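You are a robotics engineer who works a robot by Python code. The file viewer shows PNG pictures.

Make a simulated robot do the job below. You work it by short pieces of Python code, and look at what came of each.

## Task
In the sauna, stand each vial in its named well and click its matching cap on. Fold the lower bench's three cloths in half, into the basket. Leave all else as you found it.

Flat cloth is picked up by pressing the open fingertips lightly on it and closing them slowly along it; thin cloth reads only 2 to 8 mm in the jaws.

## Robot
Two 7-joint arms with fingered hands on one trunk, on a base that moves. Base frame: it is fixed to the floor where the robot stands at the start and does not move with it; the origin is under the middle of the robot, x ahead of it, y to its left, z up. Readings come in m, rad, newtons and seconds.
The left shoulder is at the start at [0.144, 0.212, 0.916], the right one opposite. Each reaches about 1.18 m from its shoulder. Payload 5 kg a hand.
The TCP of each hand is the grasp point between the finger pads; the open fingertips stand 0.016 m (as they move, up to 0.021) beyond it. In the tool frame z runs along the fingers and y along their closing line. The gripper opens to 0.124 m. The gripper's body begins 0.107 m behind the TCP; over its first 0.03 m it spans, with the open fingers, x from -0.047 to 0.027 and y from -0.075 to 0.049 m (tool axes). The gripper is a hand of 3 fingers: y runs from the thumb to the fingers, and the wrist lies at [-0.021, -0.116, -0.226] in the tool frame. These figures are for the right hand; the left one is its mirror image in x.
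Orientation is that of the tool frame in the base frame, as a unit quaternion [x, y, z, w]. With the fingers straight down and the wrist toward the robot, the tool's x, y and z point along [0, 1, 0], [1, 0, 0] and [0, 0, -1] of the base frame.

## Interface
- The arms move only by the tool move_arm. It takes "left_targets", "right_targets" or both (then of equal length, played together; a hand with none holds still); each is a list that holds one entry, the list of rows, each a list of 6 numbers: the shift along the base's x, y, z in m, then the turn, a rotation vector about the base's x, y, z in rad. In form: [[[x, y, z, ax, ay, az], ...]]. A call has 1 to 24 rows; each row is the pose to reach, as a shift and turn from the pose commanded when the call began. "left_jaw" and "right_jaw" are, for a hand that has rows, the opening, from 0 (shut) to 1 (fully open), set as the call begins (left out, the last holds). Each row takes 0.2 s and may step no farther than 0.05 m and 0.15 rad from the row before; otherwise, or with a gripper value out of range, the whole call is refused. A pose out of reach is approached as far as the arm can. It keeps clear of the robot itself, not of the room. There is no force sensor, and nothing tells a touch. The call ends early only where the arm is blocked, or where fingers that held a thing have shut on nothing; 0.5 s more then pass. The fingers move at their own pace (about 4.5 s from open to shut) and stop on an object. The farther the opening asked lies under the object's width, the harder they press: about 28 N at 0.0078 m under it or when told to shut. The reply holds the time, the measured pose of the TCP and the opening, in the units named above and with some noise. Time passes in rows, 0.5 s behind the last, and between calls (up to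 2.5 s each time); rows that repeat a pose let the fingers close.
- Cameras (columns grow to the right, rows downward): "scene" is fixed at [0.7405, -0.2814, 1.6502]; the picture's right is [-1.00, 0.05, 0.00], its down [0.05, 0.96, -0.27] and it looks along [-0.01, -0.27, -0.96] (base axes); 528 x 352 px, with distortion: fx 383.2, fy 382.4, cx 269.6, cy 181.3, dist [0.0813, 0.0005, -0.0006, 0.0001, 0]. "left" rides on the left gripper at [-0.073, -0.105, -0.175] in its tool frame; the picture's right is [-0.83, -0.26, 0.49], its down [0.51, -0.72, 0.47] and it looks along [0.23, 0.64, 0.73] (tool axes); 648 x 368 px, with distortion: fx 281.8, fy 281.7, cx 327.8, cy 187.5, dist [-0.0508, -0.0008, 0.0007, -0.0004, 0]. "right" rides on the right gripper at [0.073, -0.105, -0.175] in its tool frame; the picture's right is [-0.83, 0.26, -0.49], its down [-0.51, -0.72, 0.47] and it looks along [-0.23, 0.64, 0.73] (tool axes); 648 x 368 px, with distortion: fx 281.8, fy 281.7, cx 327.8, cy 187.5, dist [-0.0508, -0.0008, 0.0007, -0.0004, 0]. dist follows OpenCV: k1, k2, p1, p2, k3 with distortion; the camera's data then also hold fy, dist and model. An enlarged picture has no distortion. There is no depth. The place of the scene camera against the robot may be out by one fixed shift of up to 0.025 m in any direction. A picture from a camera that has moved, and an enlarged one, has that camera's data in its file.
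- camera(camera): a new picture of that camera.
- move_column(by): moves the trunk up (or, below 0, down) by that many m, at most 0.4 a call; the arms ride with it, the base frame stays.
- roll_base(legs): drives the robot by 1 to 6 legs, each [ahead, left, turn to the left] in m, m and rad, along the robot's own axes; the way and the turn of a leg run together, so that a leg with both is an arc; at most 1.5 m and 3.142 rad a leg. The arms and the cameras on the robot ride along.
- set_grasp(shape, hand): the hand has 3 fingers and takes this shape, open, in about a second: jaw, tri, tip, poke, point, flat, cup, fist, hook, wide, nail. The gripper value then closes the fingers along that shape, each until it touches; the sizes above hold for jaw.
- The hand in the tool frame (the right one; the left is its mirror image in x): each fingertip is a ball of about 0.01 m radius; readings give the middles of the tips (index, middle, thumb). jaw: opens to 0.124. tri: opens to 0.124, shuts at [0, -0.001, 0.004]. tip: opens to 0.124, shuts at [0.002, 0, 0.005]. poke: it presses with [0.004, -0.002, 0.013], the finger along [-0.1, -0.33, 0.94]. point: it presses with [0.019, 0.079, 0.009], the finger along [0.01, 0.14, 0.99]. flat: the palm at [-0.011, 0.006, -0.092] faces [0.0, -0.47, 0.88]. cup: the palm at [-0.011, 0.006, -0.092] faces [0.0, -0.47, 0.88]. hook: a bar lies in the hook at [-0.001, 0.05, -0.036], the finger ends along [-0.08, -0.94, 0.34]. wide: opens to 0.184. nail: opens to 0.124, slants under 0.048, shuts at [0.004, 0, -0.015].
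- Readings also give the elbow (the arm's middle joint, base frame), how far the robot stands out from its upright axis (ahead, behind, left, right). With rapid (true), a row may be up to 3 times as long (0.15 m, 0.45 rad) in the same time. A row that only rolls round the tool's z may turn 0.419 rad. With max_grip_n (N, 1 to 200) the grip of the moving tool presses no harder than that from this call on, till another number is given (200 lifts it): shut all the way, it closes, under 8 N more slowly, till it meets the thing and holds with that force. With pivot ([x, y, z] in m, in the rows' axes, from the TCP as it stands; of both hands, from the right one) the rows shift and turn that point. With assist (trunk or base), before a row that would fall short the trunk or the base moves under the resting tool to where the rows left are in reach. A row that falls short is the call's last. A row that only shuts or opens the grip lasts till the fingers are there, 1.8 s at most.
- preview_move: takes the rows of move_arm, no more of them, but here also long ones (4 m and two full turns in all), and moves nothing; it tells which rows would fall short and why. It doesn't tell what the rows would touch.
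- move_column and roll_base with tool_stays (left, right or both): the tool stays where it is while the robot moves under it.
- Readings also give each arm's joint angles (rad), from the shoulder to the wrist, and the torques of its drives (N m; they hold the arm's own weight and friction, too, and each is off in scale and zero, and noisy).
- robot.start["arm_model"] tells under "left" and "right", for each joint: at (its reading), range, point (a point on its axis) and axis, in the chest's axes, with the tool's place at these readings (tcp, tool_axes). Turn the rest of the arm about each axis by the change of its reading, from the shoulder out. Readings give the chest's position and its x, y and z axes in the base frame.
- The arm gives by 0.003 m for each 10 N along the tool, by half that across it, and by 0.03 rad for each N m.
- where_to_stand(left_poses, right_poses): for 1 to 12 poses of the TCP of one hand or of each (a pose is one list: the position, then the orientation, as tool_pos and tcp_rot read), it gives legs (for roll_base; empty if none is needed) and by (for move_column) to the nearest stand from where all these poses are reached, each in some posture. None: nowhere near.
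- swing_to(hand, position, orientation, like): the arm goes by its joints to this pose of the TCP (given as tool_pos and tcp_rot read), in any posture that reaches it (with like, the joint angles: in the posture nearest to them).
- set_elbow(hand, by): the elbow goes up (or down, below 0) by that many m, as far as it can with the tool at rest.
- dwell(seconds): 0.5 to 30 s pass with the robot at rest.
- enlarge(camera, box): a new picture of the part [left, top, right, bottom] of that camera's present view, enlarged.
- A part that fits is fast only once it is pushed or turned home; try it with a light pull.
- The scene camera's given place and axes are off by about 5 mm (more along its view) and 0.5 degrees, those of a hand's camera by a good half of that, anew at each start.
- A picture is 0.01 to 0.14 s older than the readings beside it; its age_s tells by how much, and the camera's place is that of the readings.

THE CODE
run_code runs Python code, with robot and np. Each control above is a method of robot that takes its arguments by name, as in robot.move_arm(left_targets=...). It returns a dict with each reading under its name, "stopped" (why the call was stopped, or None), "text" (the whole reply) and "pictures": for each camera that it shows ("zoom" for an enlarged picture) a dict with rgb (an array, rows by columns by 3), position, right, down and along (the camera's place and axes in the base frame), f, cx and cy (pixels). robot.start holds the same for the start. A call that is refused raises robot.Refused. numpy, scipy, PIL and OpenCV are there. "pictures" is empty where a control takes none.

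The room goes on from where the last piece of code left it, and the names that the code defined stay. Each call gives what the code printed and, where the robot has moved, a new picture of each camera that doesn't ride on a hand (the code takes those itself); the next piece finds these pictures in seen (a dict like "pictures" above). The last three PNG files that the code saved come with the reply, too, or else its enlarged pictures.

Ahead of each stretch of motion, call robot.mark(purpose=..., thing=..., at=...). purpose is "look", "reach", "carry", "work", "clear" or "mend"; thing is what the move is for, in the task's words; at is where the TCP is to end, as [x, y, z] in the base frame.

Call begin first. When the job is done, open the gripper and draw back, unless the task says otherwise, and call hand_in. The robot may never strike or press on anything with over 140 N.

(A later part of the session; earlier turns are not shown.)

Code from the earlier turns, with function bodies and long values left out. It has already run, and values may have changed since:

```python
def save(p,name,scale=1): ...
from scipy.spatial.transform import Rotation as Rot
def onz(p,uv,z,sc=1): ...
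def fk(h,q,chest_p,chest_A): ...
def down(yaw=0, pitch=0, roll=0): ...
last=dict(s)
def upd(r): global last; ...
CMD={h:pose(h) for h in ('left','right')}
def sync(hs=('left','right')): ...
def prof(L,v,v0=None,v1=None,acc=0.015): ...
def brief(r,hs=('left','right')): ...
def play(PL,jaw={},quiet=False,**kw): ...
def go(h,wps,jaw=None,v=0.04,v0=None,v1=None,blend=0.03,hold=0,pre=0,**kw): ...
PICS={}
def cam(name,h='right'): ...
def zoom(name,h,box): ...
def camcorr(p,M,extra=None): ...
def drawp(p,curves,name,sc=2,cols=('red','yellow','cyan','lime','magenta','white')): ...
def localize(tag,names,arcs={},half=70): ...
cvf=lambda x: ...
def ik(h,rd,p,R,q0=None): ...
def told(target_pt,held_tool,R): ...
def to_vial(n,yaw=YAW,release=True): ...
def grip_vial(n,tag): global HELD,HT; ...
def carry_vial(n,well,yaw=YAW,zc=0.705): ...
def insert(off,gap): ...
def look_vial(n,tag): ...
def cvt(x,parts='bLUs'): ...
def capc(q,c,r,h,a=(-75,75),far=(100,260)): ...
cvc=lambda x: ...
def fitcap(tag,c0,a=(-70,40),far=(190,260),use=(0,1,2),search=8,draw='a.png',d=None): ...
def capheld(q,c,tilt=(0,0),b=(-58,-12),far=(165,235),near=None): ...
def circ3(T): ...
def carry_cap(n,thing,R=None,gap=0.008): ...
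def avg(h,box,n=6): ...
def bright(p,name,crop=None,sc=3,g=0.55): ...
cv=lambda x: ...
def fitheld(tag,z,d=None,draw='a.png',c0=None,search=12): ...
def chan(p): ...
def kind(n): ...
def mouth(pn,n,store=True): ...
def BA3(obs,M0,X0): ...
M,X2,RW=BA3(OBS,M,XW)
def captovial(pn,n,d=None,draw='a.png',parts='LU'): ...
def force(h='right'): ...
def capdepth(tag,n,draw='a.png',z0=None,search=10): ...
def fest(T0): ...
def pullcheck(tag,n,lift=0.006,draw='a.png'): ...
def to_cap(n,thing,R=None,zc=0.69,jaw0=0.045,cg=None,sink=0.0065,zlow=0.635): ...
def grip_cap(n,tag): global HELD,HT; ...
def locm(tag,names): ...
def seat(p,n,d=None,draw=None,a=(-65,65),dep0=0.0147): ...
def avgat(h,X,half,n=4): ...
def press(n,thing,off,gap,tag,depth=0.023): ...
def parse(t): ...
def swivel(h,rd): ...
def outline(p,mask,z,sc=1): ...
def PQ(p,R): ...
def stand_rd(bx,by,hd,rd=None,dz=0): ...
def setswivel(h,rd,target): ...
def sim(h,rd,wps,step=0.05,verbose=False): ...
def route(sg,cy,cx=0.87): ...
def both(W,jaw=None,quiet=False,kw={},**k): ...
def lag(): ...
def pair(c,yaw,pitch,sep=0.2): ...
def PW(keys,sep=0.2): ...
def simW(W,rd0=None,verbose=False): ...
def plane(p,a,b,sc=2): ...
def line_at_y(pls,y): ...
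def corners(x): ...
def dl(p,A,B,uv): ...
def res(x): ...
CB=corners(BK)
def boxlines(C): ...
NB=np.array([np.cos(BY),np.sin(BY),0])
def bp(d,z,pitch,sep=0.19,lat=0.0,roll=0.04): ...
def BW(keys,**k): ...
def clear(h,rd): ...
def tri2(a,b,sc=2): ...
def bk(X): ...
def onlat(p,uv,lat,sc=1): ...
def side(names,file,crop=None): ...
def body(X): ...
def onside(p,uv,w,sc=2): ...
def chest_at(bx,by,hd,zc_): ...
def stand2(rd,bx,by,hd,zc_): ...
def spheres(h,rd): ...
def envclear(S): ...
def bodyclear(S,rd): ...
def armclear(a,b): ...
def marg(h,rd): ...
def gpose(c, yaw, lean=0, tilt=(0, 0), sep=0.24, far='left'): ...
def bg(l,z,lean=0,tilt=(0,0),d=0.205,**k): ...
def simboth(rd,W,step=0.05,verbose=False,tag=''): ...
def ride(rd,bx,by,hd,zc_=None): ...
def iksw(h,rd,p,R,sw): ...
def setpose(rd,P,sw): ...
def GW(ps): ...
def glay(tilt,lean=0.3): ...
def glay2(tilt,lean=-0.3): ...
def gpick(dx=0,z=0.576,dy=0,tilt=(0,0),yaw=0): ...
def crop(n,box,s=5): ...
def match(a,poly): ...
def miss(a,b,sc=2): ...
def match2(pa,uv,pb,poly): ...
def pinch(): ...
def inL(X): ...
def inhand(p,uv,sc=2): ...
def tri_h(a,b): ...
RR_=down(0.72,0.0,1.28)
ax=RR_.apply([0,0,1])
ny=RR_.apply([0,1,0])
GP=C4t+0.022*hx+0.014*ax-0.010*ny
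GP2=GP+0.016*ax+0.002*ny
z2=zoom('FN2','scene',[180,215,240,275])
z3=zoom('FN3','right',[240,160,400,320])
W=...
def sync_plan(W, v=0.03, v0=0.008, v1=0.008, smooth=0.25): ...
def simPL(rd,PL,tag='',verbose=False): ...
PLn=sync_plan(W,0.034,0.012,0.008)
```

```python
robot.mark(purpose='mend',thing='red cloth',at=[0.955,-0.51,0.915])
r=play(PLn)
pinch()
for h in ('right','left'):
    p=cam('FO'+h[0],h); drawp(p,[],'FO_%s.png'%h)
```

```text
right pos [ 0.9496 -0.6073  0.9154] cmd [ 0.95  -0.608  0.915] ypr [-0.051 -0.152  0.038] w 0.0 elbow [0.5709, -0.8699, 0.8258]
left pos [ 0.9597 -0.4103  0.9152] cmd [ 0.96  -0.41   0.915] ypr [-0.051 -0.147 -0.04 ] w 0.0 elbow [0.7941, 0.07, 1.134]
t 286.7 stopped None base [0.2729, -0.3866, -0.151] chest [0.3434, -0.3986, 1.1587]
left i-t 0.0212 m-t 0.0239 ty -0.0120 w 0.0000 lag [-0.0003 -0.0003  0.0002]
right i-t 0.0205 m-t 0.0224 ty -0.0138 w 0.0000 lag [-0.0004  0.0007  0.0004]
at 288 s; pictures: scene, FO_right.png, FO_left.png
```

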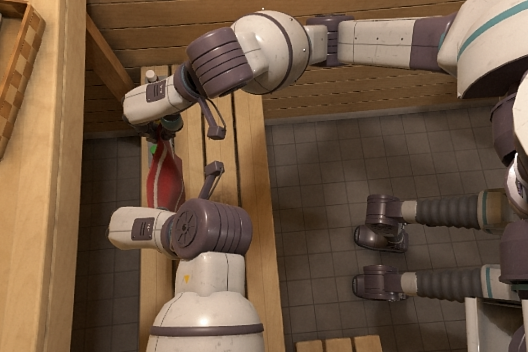

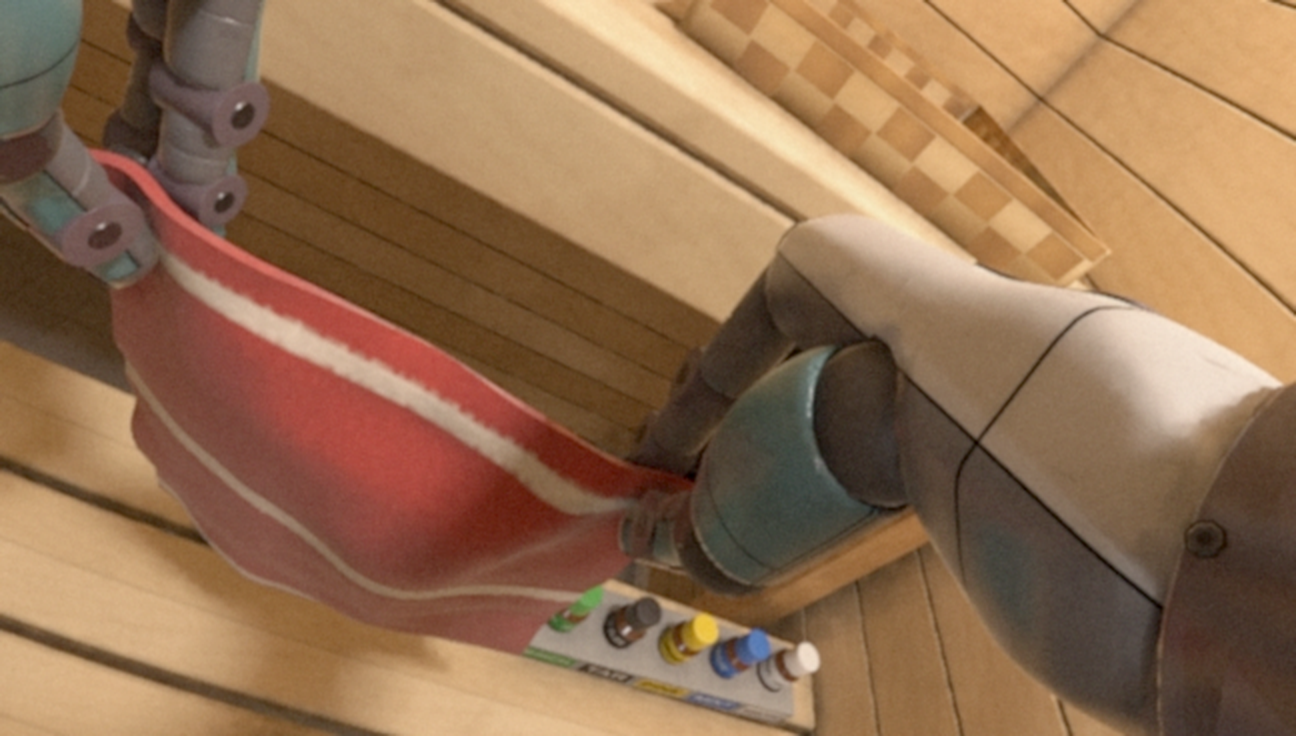

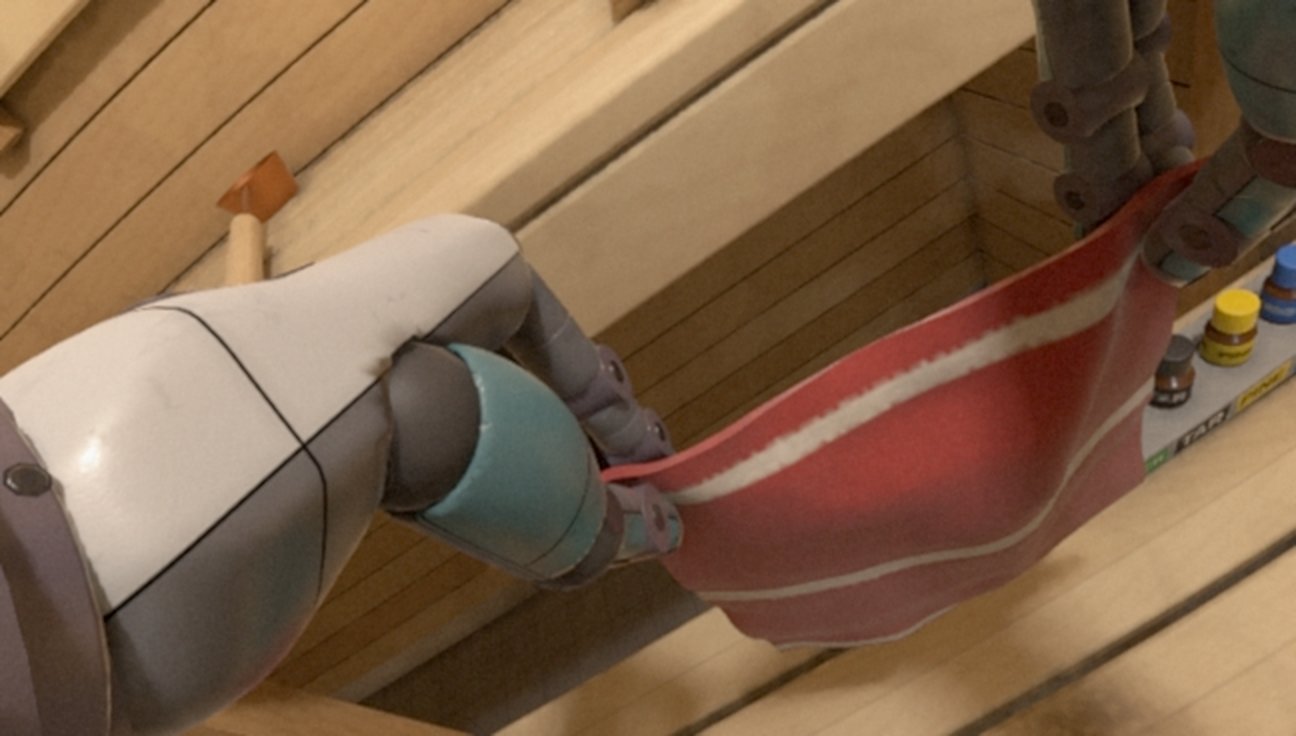

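```python
def pair2(c,yaw,pitch,sep=0.198,roll=0.04):
    u=Rot.from_euler('z',yaw).apply([0,1,0]); c=np.array(c,float)
    return {'right':(c-u*sep/2,down(yaw,pitch,roll)),'left':(c+u*sep/2,down(yaw,pitch,-roll))}
UP2=GW([pair2((0.99,-0.575,1.08),-0.1,0.38),pair2((1.015,-0.63,1.24),-0.14,0.55),pair2((1.045,-0.652,1.325),-0.15,0.6)])
PLn=sync_plan(UP2,0.028,0.008,0.008); rdB,o=simPL(last,PLn,'up')
def withCMD(rd,f):
    old=dict(CMD)
    for h in ('right','left'): CMD[h]=(np.array(rd[h+'_tool_pos']),Rot.from_quat(rd[h+'_tcp_rot']))
    try: return f()
    finally: CMD.update(old)
DR=[(0.12,1.305,0.55),(0.165,1.245,0.5),(0.215,1.225,0.5),(0.29,1.175,0.55),(0.345,1.125,0.6),(0.31,1.10,0.6),(0.265,1.07,0.5),(0.228,1.04,0.42)]
for a in (0.125,0.17):
    rdC=ride(rdB,0.2729+a*NB[0],-0.3866+a*NB[1],-0.151)
    PL2=withCMD(rdC,lambda: sync_plan(BW(DR,sep=0.198),0.02)); rdD,o=simPL(rdC,PL2,'drape %.3f'%a)
```

```text
up rows 18 | R sw 31 d 0.47-0.58 mg 0.25(j6) wall 0.04 ub 0.12 lb 0.23 body 0.22 err 0.000 | L sw 92 d 0.46-0.62 mg 0.25(j4) wall 0.40 ub 0.11 lb 0.41 body 0.16 err 0.000 | arms 0.02 sep 0.198-0.198
drape 0.125 rows 29 | R sw 34 d 0.59-0.83 mg 0.30(j6) wall 0.02 ub 0.01 lb 0.31 body 0.23 err 0.000 | L sw 89 d 0.62-0.85 mg 0.44(j1) wall 0.30 ub 0.04 lb 0.52 body 0.18 err 0.000 | arms 0.02 sep 0.198-0.198
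drape 0.170 rows 27 | R sw 35 d 0.59-0.78 mg 0.29(j6) wall 0.01 ub -0.00 lb 0.29 body 0.23 err 0.000 | L sw 89 d 0.62-0.81 mg 0.44(j1) wall 0.30 ub 0.04 lb 0.52 body 0.18 err 0.000 | arms 0.02 sep 0.198-0.198
at 288 s; pictures: none, as the robot has not moved
```

```python
def detail(rd,h):
    S=spheres(h,rd); return [round(float(envclear(np.vstack([s,s]))[1]),3) for s in S]
print(detail(rdD,'right'))
def elbow_set(rd,h,sw): 
    r2=iksw(h,rd,np.array(rd[h+'_tool_pos']),Rot.from_quat(rd[h+'_tcp_rot']),sw); return r2,fk(h,r2[h+'_joint angles'],np.array(r2['chest position']),r2['chest axes'])[2][3]
DR=[(0.12,1.305,0.55),(0.165,1.245,0.5),(0.215,1.225,0.5),(0.29,1.175,0.5),(0.345,1.125,0.5),(0.31,1.10,0.45),(0.265,1.07,0.35),(0.228,1.04,0.25)]
for sw,bx,by in [(None,0.42,-0.37),(None,0.40,-0.37),(30,0.42,-0.385),(32,0.42,-0.37)]:
    r0=dict(last)
    if sw: r0,e=elbow_set(r0,'right',sw); print('elbow',e.round(3),last['right_elbow'])
    rdB,o=simPL(r0,PLn,'up'); rdC=ride(rdB,bx,by,-0.151)
    PL2=withCMD(rdC,lambda: sync_plan(BW(DR,sep=0.198),0.02)); rdD,o=simPL(rdC,PL2,'drape %s'%((sw,bx,by),)); print(detail(rdD,'right'))
```

```text
[0.338, 0.21, 0.11, 0.052, 0.009, 0.045, 0.089, 0.067, 0.037, 0.026, 0.004, 0.086, -0.013]
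up rows 18 | R sw 31 d 0.47-0.58 mg 0.25(j6) wall 0.04 ub 0.12 lb 0.23 body 0.22 err 0.000 | L sw 92 d 0.46-0.62 mg 0.25(j4) wall 0.40 ub 0.11 lb 0.41 body 0.16 err 0.000 | arms 0.02 sep 0.198-0.198
drape (None, 0.42, -0.37) rows 29 | R sw 33 d 0.59-0.83 mg 0.30(j6) wall 0.06 ub 0.02 lb 0.34 body 0.23 err 0.000 | L sw 88 d 0.62-0.86 mg 0.44(j1) wall 0.30 ub 0.04 lb 0.53 body 0.16 err 0.000 | arms 0.02 sep 0.198-0.198
[0.34, 0.2, 0.1, 0.059, 0.016, 0.076, 0.12, 0.085, 0.043, 0.025, 0.014, 0.112, -0.012]
up rows 18 | R sw 31 d 0.47-0.58 mg 0.25(j6) wall 0.04 ub 0.12 lb 0.23 body 0.22 err 0.000 | L sw 92 d 0.46-0.62 mg 0.25(j4) wall 0.40 ub 0.11 lb 0.41 body 0.16 err 0.000 | arms 0.02 sep 0.198-0.198
drape (None, 0.4, -0.37) rows 30 | R sw 33 d 0.59-0.85 mg 0.30(j6) wall 0.06 ub 0.02 lb 0.35 body 0.23 err 0.000 | L sw 87 d 0.62-0.88 mg 0.44(j1) wall 0.30 ub 0.04 lb 0.53 body 0.15 err 0.000 | arms 0.02 sep 0.198-0.198
[0.353, 0.209, 0.108, 0.064, 0.02, 0.078, 0.12, 0.085, 0.043, 0.025, 0.014, 0.112, -0.012]
elbow [ 0.571 -0.818  0.79 ] [0.5709, -0.8699, 0.8258]
up rows 18 | R sw 23 d 0.47-0.58 mg 0.18(j6) wall 0.08 ub 0.12 lb 0.20 body 0.21 err 0.000 | L sw 92 d 0.46-0.62 mg 0.25(j4) wall 0.40 ub 0.11 lb 0.41 body 0.16 err 0.000 | arms 0.02 sep 0.198-0.198
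drape (30, 0.42, -0.385) rows 28 | R sw 26 d 0.59-0.82 mg 0.24(j6) wall 0.08 ub 0.01 lb 0.32 body 0.23 err 0.000 | L sw 88 d 0.62-0.86 mg 0.44(j1) wall 0.30 ub 0.04 lb 0.53 body 0.17 err 0.000 | arms 0.02 sep 0.198-0.198
[0.33, 0.187, 0.087, 0.046, 0.006, 0.073, 0.12, 0.085, 0.043, 0.025, 0.014, 0.112, -0.012]
elbow [ 0.571 -0.829  0.797] [0.5709, -0.8699, 0.8258]
up rows 18 | R sw 25 d 0.47-0.58 mg 0.20(j6) wall 0.07 ub 0.12 lb 0.20 body 0.21 err 0.000 | L sw 92 d 0.46-0.62 mg 0.25(j4) wall 0.40 ub 0.11 lb 0.41 body 0.16 err 0.000 | arms 0.02 sep 0.198-0.198
drape (32, 0.42, -0.37) rows 29 | R sw 27 d 0.59-0.83 mg 0.25(j6) wall 0.08 ub 0.01 lb 0.32 body 0.23 err 0.000 | L sw 88 d 0.62-0.86 mg 0.44(j1) wall 0.30 ub 0.04 lb 0.53 body 0.16 err 0.000 | arms 0.02 sep 0.198-0.198
[0.333, 0.191, 0.091, 0.049, 0.008, 0.073, 0.12, 0.085, 0.043, 0.025, 0.014, 0.112, -0.012]
at 288 s; pictures: none, as the robot has not moved
```

```python
def column(rd,dz):
    b=rd['robot x, y, heading']; z0=rd['chest position'][2]; P={h:(np.array(rd[h+'_tool_pos']),Rot.from_quat(rd[h+'_tcp_rot'])) for h in ('right','left')}; r2=dict(rd)
    for f in np.linspace(0,1,5)[1:]:
        r2=stand2(r2,*b,z0+f*dz)
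        for h in P: r2=ik(h,r2,P[h][0]+[0,0,f*dz],P[h][1])
    return r2
UP3=GW([pair2((1.005,-0.60,1.19),-0.12,0.42),pair2((1.045,-0.652,1.325),-0.15,0.5)])
for dz,bx,by in [(0.11,0.44,-0.385),(0.11,0.47,-0.39),(0.16,0.48,-0.39)]:
    r0=column(last,dz); print(swivel('right',r0),marg('right',r0),envclear(spheres('right',r0)))
    PL1=withCMD(r0,lambda: sync_plan(UP3,0.028)); rdB,o=simPL(r0,PL1,'up'); rdC=ride(rdB,bx,by,-0.151)
    PL2=withCMD(rdC,lambda: sync_plan(BW(DR,sep=0.198),0.02)); rdD,o=simPL(rdC,PL2,'drape %s'%((dz,bx,by),)); print(detail(rdD,'right'))
```

```text
(41.8, 0.505) (np.float64(0.3356130785434912), 6) [0.0835 0.1354 0.3553]
up rows 15 | R sw 36 d 0.50-0.58 mg 0.34(j6) wall 0.04 ub 0.17 lb 0.36 body 0.21 err 0.000 | L sw 96 d 0.49-0.62 mg 0.34(j4) wall 0.39 ub 0.16 lb 0.52 body 0.24 err 0.000 | arms 0.02 sep 0.197-0.198
drape (0.11, 0.44, -0.385) rows 27 | R sw 38 d 0.58-0.83 mg 0.41(j6) wall 0.03 ub 0.04 lb 0.41 body 0.22 err 0.000 | L sw 94 d 0.62-0.86 mg 0.52(j2) wall 0.30 ub 0.04 lb 0.53 body 0.21 err 0.000 | arms 0.02 sep 0.198-0.198
[0.385, 0.243, 0.144, 0.092, 0.042, 0.087, 0.12, 0.085, 0.043, 0.025, 0.014, 0.112, -0.012]
(41.8, 0.505) (np.float64(0.3356130785434912), 6) [0.0835 0.1354 0.3553]
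up rows 15 | R sw 36 d 0.50-0.58 mg 0.34(j6) wall 0.04 ub 0.17 lb 0.36 body 0.21 err 0.000 | L sw 96 d 0.49-0.62 mg 0.34(j4) wall 0.39 ub 0.16 lb 0.52 body 0.24 err 0.000 | arms 0.02 sep 0.197-0.198
drape (0.11, 0.47, -0.39) rows 26 | R sw 38 d 0.58-0.80 mg 0.41(j6) wall 0.02 ub 0.04 lb 0.39 body 0.22 err 0.000 | L sw 94 d 0.62-0.83 mg 0.59(j2) wall 0.30 ub 0.04 lb 0.53 body 0.22 err 0.000 | arms 0.02 sep 0.198-0.198
[0.367, 0.232, 0.133, 0.087, 0.038, 0.085, 0.12, 0.085, 0.043, 0.025, 0.014, 0.112, -0.012]
(43.0, 0.521) (np.float64(0.36785498778682557), 6) [0.0825 0.1678 0.4151]
up rows 13 | R sw 39 d 0.52-0.58 mg 0.37(j6) wall 0.03 ub 0.20 lb 0.42 body 0.21 err 0.000 | L sw 98 d 0.51-0.62 mg 0.38(j4) wall 0.39 ub 0.19 lb 0.57 body 0.25 err 0.000 | arms 0.02 sep 0.197-0.198
drape (0.16, 0.48, -0.39) rows 26 | R sw 41 d 0.58-0.81 mg 0.51(j6) wall 0.01 ub 0.04 lb 0.43 body 0.21 err 0.000 | L sw 97 d 0.62-0.84 mg 0.57(j2) wall 0.30 ub 0.04 lb 0.53 body 0.21 err 0.000 | arms 0.02 sep 0.198-0.198
[0.392, 0.255, 0.157, 0.104, 0.052, 0.091, 0.12, 0.085, 0.043, 0.025, 0.014, 0.112, -0.012]
at 288 s; pictures: none, as the robot has not moved
```

```python
robot.mark(purpose='carry',thing='red cloth',at=[0.955,-0.51,1.055])
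r=upd(robot.set_elbow(hand='right',by=-0.036)); brief(r)
r=upd(robot.move_column(by=0.14)); sync(); brief(r); pinch()
b=last['robot x, y, heading']; d_=Rot.from_euler('z',-b[2]).apply(np.array(last['chest position'])-[b[0],b[1],0]); print('chest off',d_,'bow',np.arcsin(-last['chest axes'][0][2]),last['trunk travel left (down, up)'],last['stands out'],swivel('right',last),swivel('left',last))
z=zoom('legs2','scene',[330,170,528,352]); save(z,'z1.png',2)
p=cam('FPl','left'); drawp(p,[],'z2.png')
```

```text
left pos [ 0.9598 -0.4101  0.9154] cmd [ 0.96  -0.41   0.915] ypr [-0.051 -0.148 -0.039] w 0.0 elbow [0.7941, 0.07, 1.134]
right pos [ 0.9497 -0.6077  0.9158] cmd [ 0.95  -0.608  0.915] ypr [-0.048 -0.152  0.041] w 0.0 elbow [0.57, -0.8129, 0.7881]
t 288.7 stopped None base [0.2729, -0.3866, -0.151] chest [0.3435, -0.3986, 1.159]
left pos [ 0.9607 -0.4099  1.0536] cmd [ 0.9607 -0.4099  1.0536] ypr [-0.054 -0.144 -0.04 ] w 0.0 elbow [0.7371, 0.0249, 1.0789]
right pos [ 0.9503 -0.6076  1.0535] cmd [ 0.9503 -0.6076  1.0535] ypr [-0.047 -0.151  0.042] w 0.0 elbow [0.552, -0.7881, 0.927]
t 291.1 stopped None base [0.2729, -0.3866, -0.151] chest [0.313, -0.3939, 1.298]
left i-t 0.0212 m-t 0.0239 ty -0.0120 w 0.0000 lag [0. 0. 0.]
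right i-t 0.0205 m-t 0.0224 ty -0.0138 w 0.0000 lag [0. 0. 0.]
chest off [ 0.0407 -0.0012  1.298 ] bow 0.38979629647426056 [-0.48, 0.083] [0.75, 0.26, 0.57, 0.44] (26.1, 0.505) (60.1, 0.489)
at 292 s; pictures: scene, z1.png, z2.png
```

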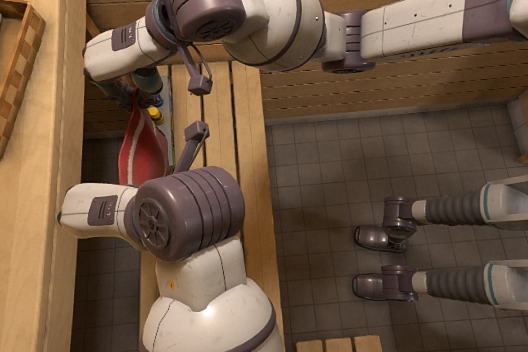

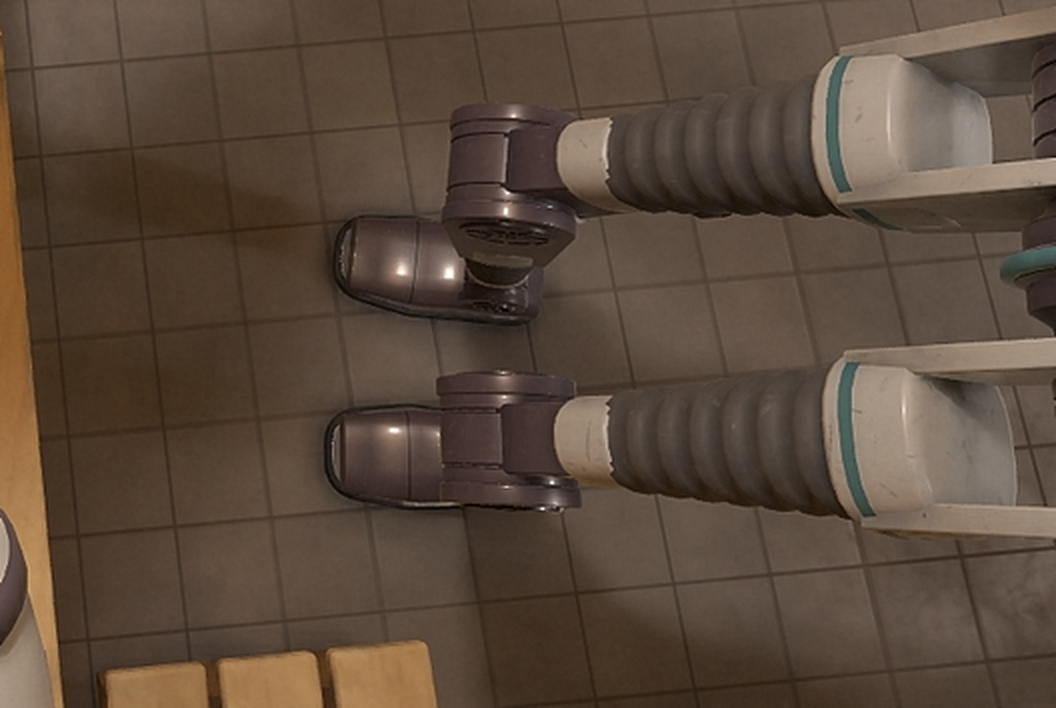

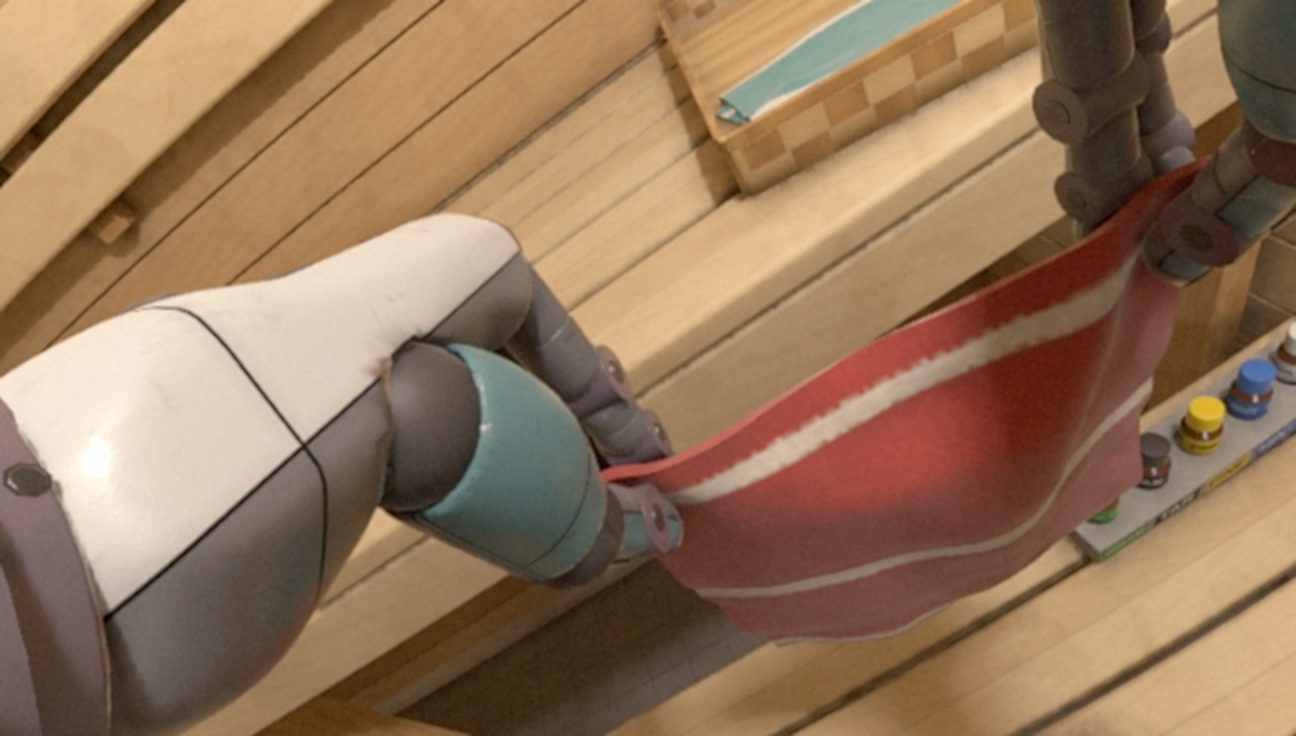

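```python
def chest_at(bx,by,hd,zc_):
    xo=np.interp(zc_,[0.93,1.161,1.298,1.381],[0.128,0.071,0.0407,0.015]); bow=np.interp(zc_,[0.93,1.161,1.298,1.381],[0.778,0.573,0.39,0.22])
    Rz=Rot.from_euler('z',hd); return np.array([bx,by,0])+Rz.apply([xo,0,zc_]),(Rz*Rot.from_euler('y',bow)).as_matrix().T
zc=camcorr(PICS['legs2'],M)
for z in (0.55,0.58): print(z,'R front',body(onz(zc,(448,160),z,2)),'L front',body(onz(zc,(438,440),z,2)),'L outer',body(onz(zc,(505,512),z,2)))
UP3=GW([pair2((1.005,-0.60,1.20),-0.12,0.42),pair2((1.04,-0.66,1.325),-0.15,0.5)])
DR=[(0.12,1.305,0.5),(0.165,1.245,0.5),(0.215,1.225,0.5),(0.29,1.175,0.5),(0.345,1.125,0.5),(0.31,1.10,0.45),(0.265,1.07,0.38),(0.228,1.04,0.3)]
PL1=sync_plan(UP3,0.026,0.008,0.008); rdB,o=simPL(last,PL1,'up')
for bx,by in [(0.47,-0.40),(0.49,-0.41)]:
    rdC=ride(rdB,bx,by,-0.151); print(bk((np.array(rdC['right_tool_pos'])+rdC['left_tool_pos'])/2))
    PL2=withCMD(rdC,lambda: sync_plan(BW(DR,sep=0.198),0.02)); rdD,o=simPL(rdC,PL2,'drape %s'%((bx,by),)); print(detail(rdD,'right'),detail(rdD,'left'))
```

```text
0.55 R front [ 0.147 -0.093  0.55 ] L front [0.149 0.106 0.55 ] L outer [0.102 0.149 0.55 ]
0.58 R front [ 0.156 -0.086  0.58 ] L front [0.157 0.107 0.58 ] L outer [0.112 0.149 0.58 ]
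up rows 15 | R sw 22 d 0.50-0.56 mg 0.24(j6) wall 0.10 ub 0.19 lb 0.33 body 0.19 err 0.000 | L sw 60 d 0.49-0.61 mg 0.26(j6) wall 0.39 ub 0.17 lb 0.45 body 0.23 err 0.000 | arms 0.02 sep 0.198-0.198
[0.0809 0.0132 1.3248]
drape (0.47, -0.4) rows 26 | R sw 24 d 0.57-0.79 mg 0.33(j6) wall 0.08 ub 0.02 lb 0.36 body 0.20 err 0.000 | L sw 58 d 0.61-0.83 mg 0.32(j6) wall 0.30 ub 0.04 lb 0.48 body 0.20 err 0.000 | arms 0.02 sep 0.198-0.198
[0.362, 0.23, 0.126, 0.076, 0.023, 0.071, 0.111, 0.08, 0.041, 0.026, 0.011, 0.105, -0.012] [0.239, 0.075, 0.076, 0.096, 0.084, 0.098, 0.111, 0.08, 0.041, 0.026, 0.011, 0.105, -0.012]
[0.1022 0.0063 1.3248]
drape (0.49, -0.41) rows 25 | R sw 25 d 0.57-0.77 mg 0.33(j6) wall 0.07 ub 0.02 lb 0.35 body 0.20 err 0.000 | L sw 58 d 0.61-0.80 mg 0.32(j6) wall 0.30 ub 0.04 lb 0.47 body 0.20 err 0.000 | arms 0.02 sep 0.198-0.198
[0.349, 0.222, 0.118, 0.07, 0.019, 0.069, 0.111, 0.08, 0.041, 0.026, 0.011, 0.105, -0.012] [0.223, 0.06, 0.071, 0.092, 0.084, 0.098, 0.111, 0.08, 0.041, 0.026, 0.011, 0.105, -0.012]
at 292 s; pictures: none, as the robot has not moved
```

```python
robot.mark(purpose='carry',thing='red cloth',at=[1.236,-0.675,1.325])
r=play(PL1); pinch()
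def leg_to(bx,by,hd):
    b=last['robot x, y, heading']; d=Rot.from_euler('z',-b[2]).apply([bx-b[0],by-b[1],0]); return [float(d[0]),float(d[1]),float(hd-b[2])]
if not r['stopped']:
    r=upd(robot.roll_base(legs=[leg_to(0.47,-0.402,-0.151)])); sync(); brief(r); pinch()
for h in ('right','left'):
    p=cam('FQ'+h[0],h); drawp(p,boxlines(CB),'FQ_%s.png'%h)
```

```text
right pos [ 1.0246 -0.7585  1.327 ] cmd [ 1.0252 -0.7579  1.325 ] ypr [-0.155 -0.498  0.043] w 0.0 elbow [0.647, -0.8499, 1.0689]
left pos [ 1.0548 -0.562   1.3263] cmd [ 1.0548 -0.5621  1.325 ] ypr [-0.15  -0.506 -0.036] w 0.0 elbow [0.8352, -0.1331, 1.2211]
t 295.3 stopped None base [0.2729, -0.3866, -0.151] chest [0.3125, -0.3938, 1.2977]
left i-t 0.0212 m-t 0.0239 ty -0.0120 w 0.0000 lag [0.     0.0001 0.0013]
right i-t 0.0205 m-t 0.0224 ty -0.0138 w 0.0000 lag [-0.0006 -0.0006  0.002 ]
left pos [ 1.2482 -0.5777  1.3271] cmd [ 1.2482 -0.5777  1.3271] ypr [-0.151 -0.509 -0.038] w 0.0 elbow [1.03, -0.149, 1.2199]
right pos [ 1.2187 -0.7742  1.3275] cmd [ 1.2187 -0.7742  1.3275] ypr [-0.155 -0.501  0.04 ] w 0.0 elbow [0.841, -0.8659, 1.0689]
t 297.6 stopped None base [0.4695, -0.4031, -0.156] chest [0.5064, -0.4096, 1.2978]
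left i-t 0.0212 m-t 0.0239 ty -0.0120 w 0.0000 lag [0. 0. 0.]
right i-t 0.0205 m-t 0.0224 ty -0.0138 w 0.0000 lag [0. 0. 0.]
at 299 s; pictures: scene, FQ_right.png, FQ_left.png
```

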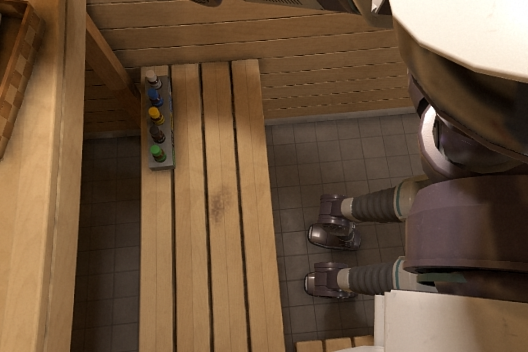

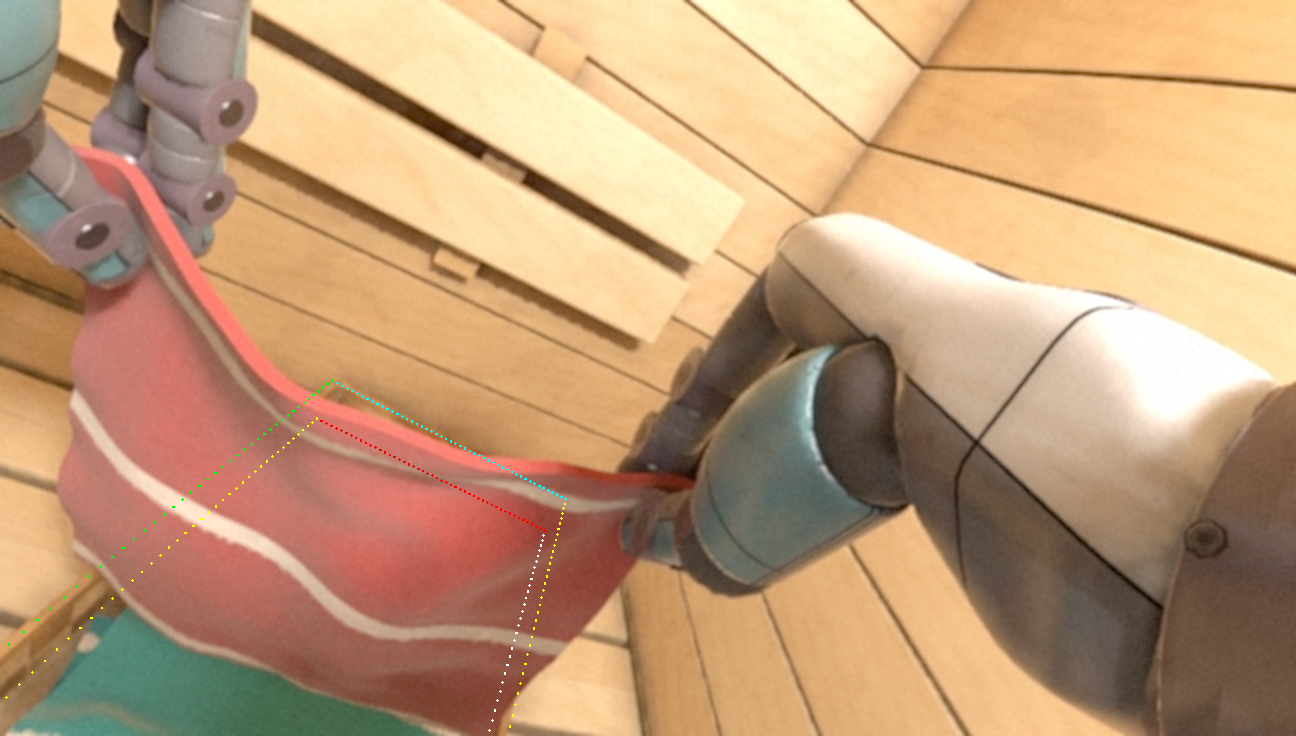

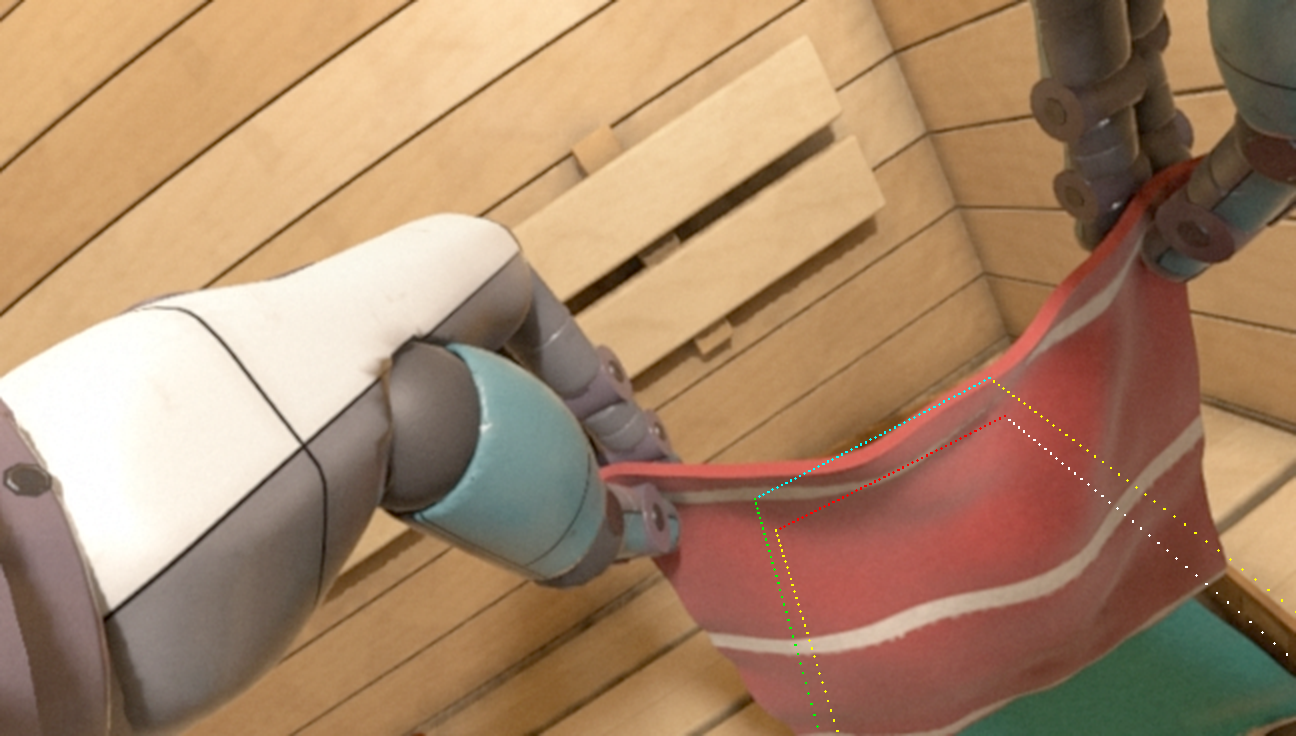

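```python
pr,pl=PICS['FQr'],PICS['FQl']
print('TCP',bk(last['left_tool_pos']),bk(last['right_tool_pos']))
for z in (1.09,1.10,1.11): print(z,'L corner',bk(onz(pr,(72,548),z,2)),'R corner',bk(onz(pl,(1227,572),z,2)),'mid',bk(onz(pr,(250,660),z,2)),bk(onz(pl,(1050,690),z,2)))
print('L stripe end',bk(tri2((pr,(72,402)),(pl,(712,640)))[0]),'R stripe end',bk(tri2((pr,(562,648)),(pl,(1202,425)))[0]))
z1=zoom('a','right',[0,265,100,368]); z2=zoom('b','left',[560,265,648,368]); drawp(z1,boxlines(CB),'z1.png'); drawp(z2,boxlines(CB),'z2.png')
```

```text
TCP [0.077  0.105  1.3271] [ 0.0772 -0.0937  1.3275]
1.09 L corner [0.1258 0.142  1.09  ] R corner [ 0.1178 -0.115   1.09  ] mid [0.1093 0.0266 1.09  ] [ 0.0992 -0.0006  1.09  ]
1.1 L corner [0.1192 0.1371 1.1   ] R corner [ 0.1114 -0.1105  1.1   ] mid [0.1032 0.0251 1.1   ] [0.0933 0.0006 1.1   ]
1.11 L corner [0.1125 0.1322 1.11  ] R corner [ 0.105 -0.106  1.11 ] mid [0.0971 0.0235 1.11  ] [0.0875 0.0017 1.11  ]
L stripe end [0.1063 0.1372 1.214 ] R stripe end [ 0.1107 -0.1136  1.1991]
at 301 s; pictures: z1.png, z2.png
```

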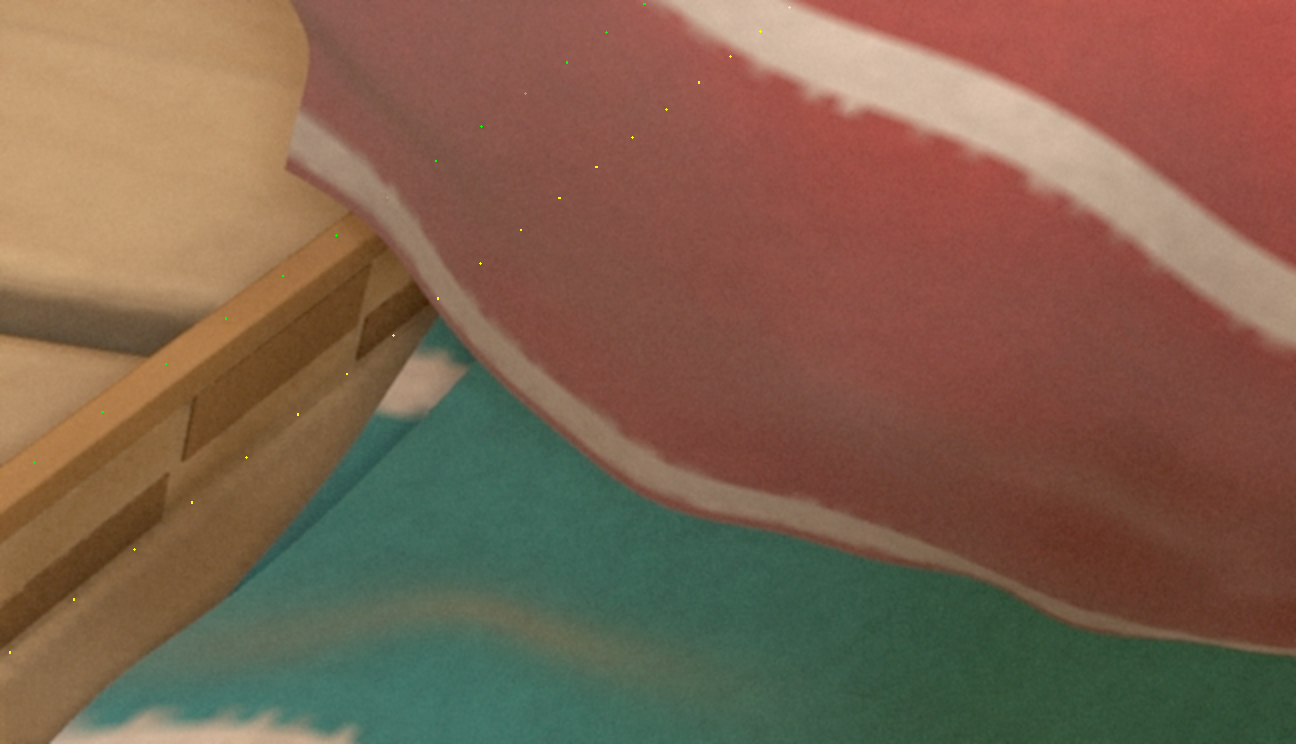

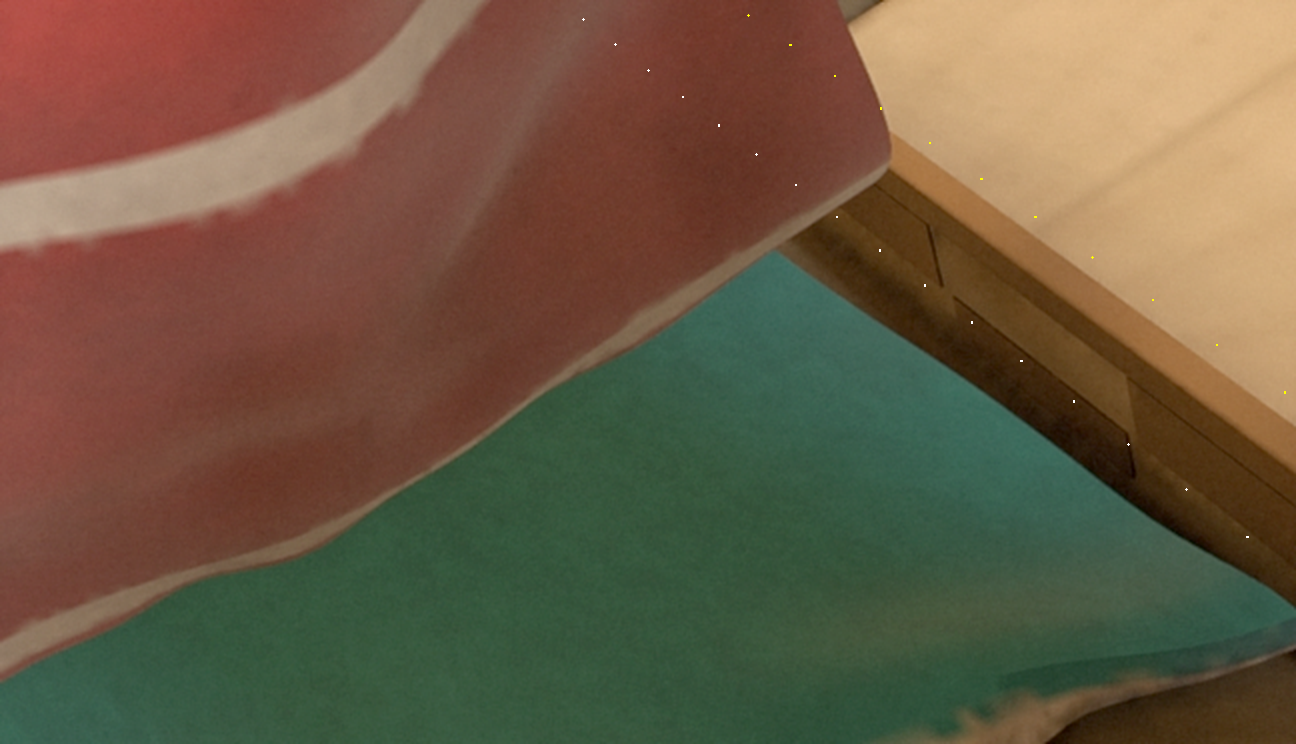

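```python
def BW2(keys,sep=0.201,lat=-0.004): return BW(keys,sep=sep,lat=lat)
PLn=sync_plan(BW2([(0.10,1.315,0.42),(0.125,1.262,0.33),(0.15,1.243,0.3),(0.195,1.234,0.3),(0.235,1.205,0.35)]),0.014,0.006,0.006)
rd_,o=simPL(last,PLn)
c=bp(0.235,1.205,0.35); robot.mark(purpose='work',thing='red cloth',at=list(map(float,(c['right'][0]+c['left'][0])/2)))
r=play(PLn); pinch()
for h in ('right','left'):
    p=cam('FR'+h[0],h); drawp(p,[],'FR_%s.png'%h)
```

```text
rows 17 | R sw 22 d 0.57-0.72 mg 0.30(j6) wall 0.08 ub 0.13 lb 0.43 body 0.21 err 0.000 | L sw 57 d 0.61-0.76 mg 0.31(j6) wall 0.32 ub 0.14 lb 0.56 body 0.21 err 0.000 | arms 0.02 sep 0.199-0.201
right pos [ 1.3734 -0.8083  1.2047] cmd [ 1.3731 -0.8085  1.205 ] ypr [-0.149 -0.346  0.045] w 0.0 elbow [0.864, -0.8359, 1.0729]
left pos [ 1.4038 -0.61    1.2044] cmd [ 1.4032 -0.6097  1.205 ] ypr [-0.15  -0.346 -0.039] w 0.0 elbow [1.0281, -0.2012, 1.192]
t 305.0 stopped None base [0.4696, -0.4031, -0.156] chest [0.5074, -0.4099, 1.2968]
left i-t 0.0212 m-t 0.0239 ty -0.0120 w 0.0000 lag [ 0.0006 -0.0003 -0.0006]
right i-t 0.0205 m-t 0.0224 ty -0.0138 w 0.0000 lag [ 0.0003  0.0002 -0.0003]
at 305 s; pictures: scene, FR_right.png, FR_left.png
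```

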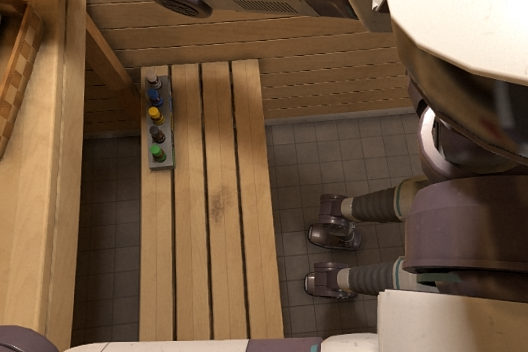

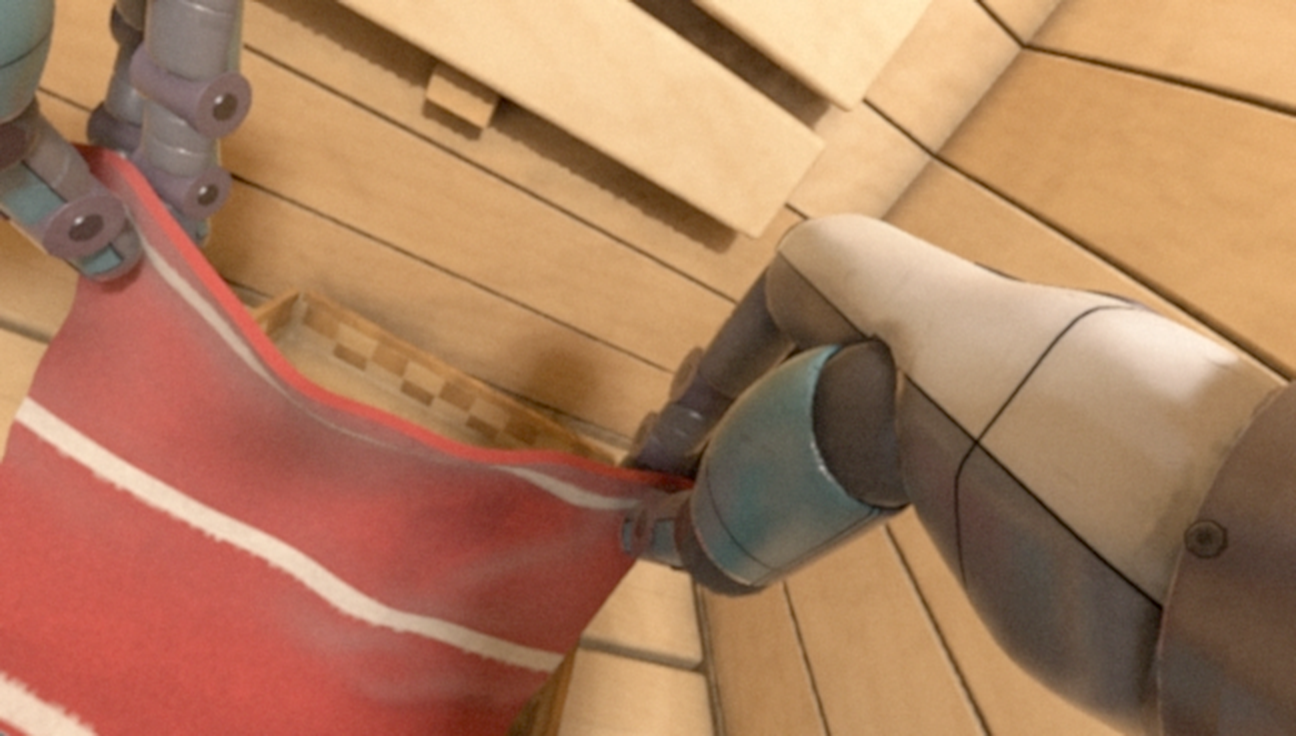

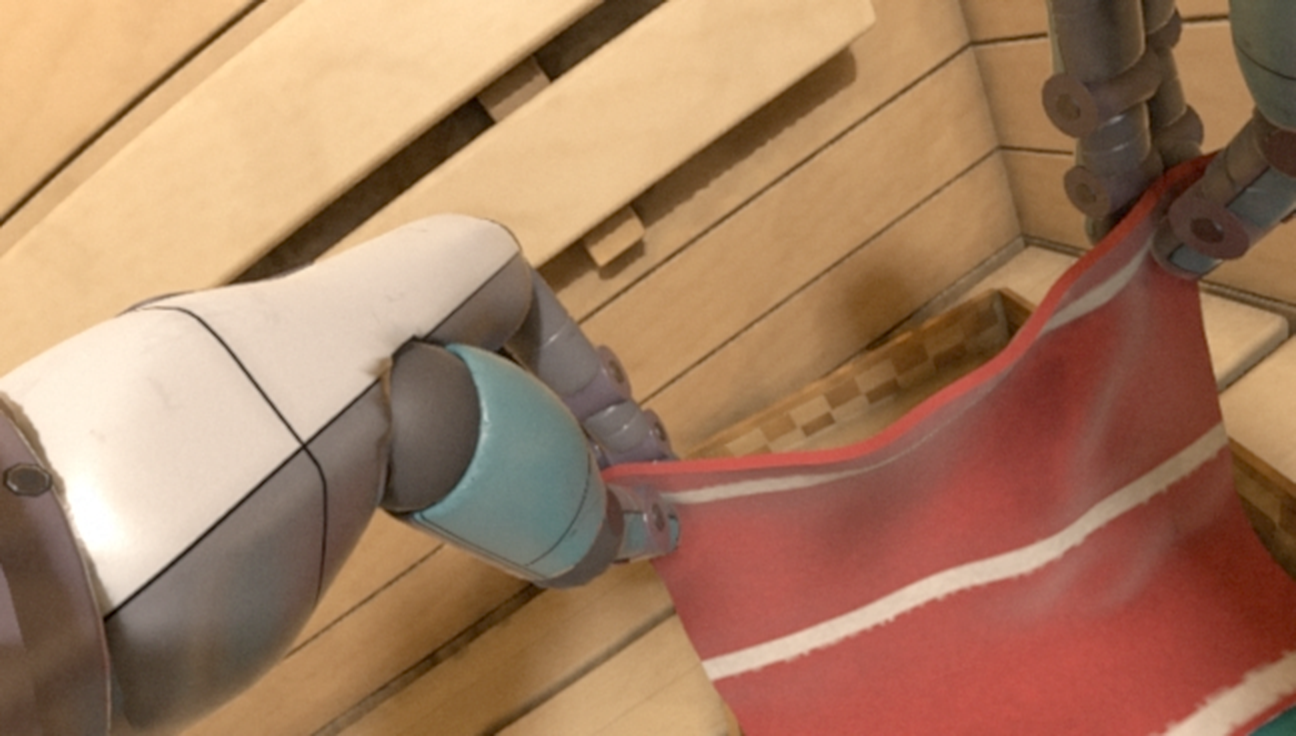

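```python
pr,pl=PICS['FRr'],PICS['FRl']
for z in (1.015,1.025): print(z,bk(onz(pl,(1265,722),z,2)),bk(onz(pl,(1294,703),z,2)),bk(onz(pr,(8,731),z,2)))
print('mid stripe L',bk(tri2((pr,(22,408)),(pl,(706,670)))[0]),'R',bk(tri2((pr,(557,662)),(pl,(1224,436)))[0]))
```

```text
1.015 [ 0.1577 -0.0679  1.015 ] [ 0.1593 -0.0818  1.015 ] [0.1487 0.0697 1.015 ]
1.025 [ 0.1552 -0.0649  1.025 ] [ 0.1567 -0.0783  1.025 ] [0.1464 0.0663 1.025 ]
mid stripe L [0.2308 0.1342 1.0912] R [ 0.2384 -0.1222  1.0751]
at 305 s; pictures: none, as the robot has not moved
```

```python
PLn=sync_plan(BW2([(0.295,1.207,0.38),(0.33,1.165,0.42),(0.352,1.107,0.48),(0.315,1.098,0.45),(0.265,1.08,0.38)],sep=0.204),0.013,0.007,0.006)
rd_,o=simPL(last,PLn)
c=bp(0.265,1.08,0.38); robot.mark(purpose='work',thing='red cloth',at=list(map(float,(c['right'][0]+c['left'][0])/2)))
r=play(PLn); pinch()
for h in ('right','left'):
    p=cam('FS'+h[0],h); drawp(p,[],'FS_%s.png'%h)
```

```text
rows 22 | R sw 23 d 0.73-0.81 mg 0.61(j6) wall 0.09 ub 0.03 lb 0.38 body 0.20 err 0.000 | L sw 57 d 0.76-0.84 mg 0.53(j2) wall 0.30 ub 0.08 lb 0.50 body 0.20 err 0.000 | arms 0.02 sep 0.201-0.204
right pos [ 1.4029 -0.8148  1.0796] cmd [ 1.4026 -0.8144  1.08  ] ypr [-0.153 -0.378  0.036] w 0.0 elbow [0.8308, -0.8219, 1.0161]
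left pos [ 1.434  -0.6132  1.0801] cmd [ 1.4331 -0.6127  1.08  ] ypr [-0.151 -0.377 -0.04 ] w 0.0 elbow [1.011, -0.2001, 1.1319]
t 310.7 stopped None base [0.4696, -0.4031, -0.156] chest [0.5072, -0.4099, 1.2981]
left i-t 0.0212 m-t 0.0239 ty -0.0120 w 0.0000 lag [ 0.0009 -0.0005  0.0001]
right i-t 0.0205 m-t 0.0224 ty -0.0138 w 0.0000 lag [ 0.0003 -0.0004 -0.0004]
at 311 s; pictures: scene, FS_right.png, FS_left.png
```

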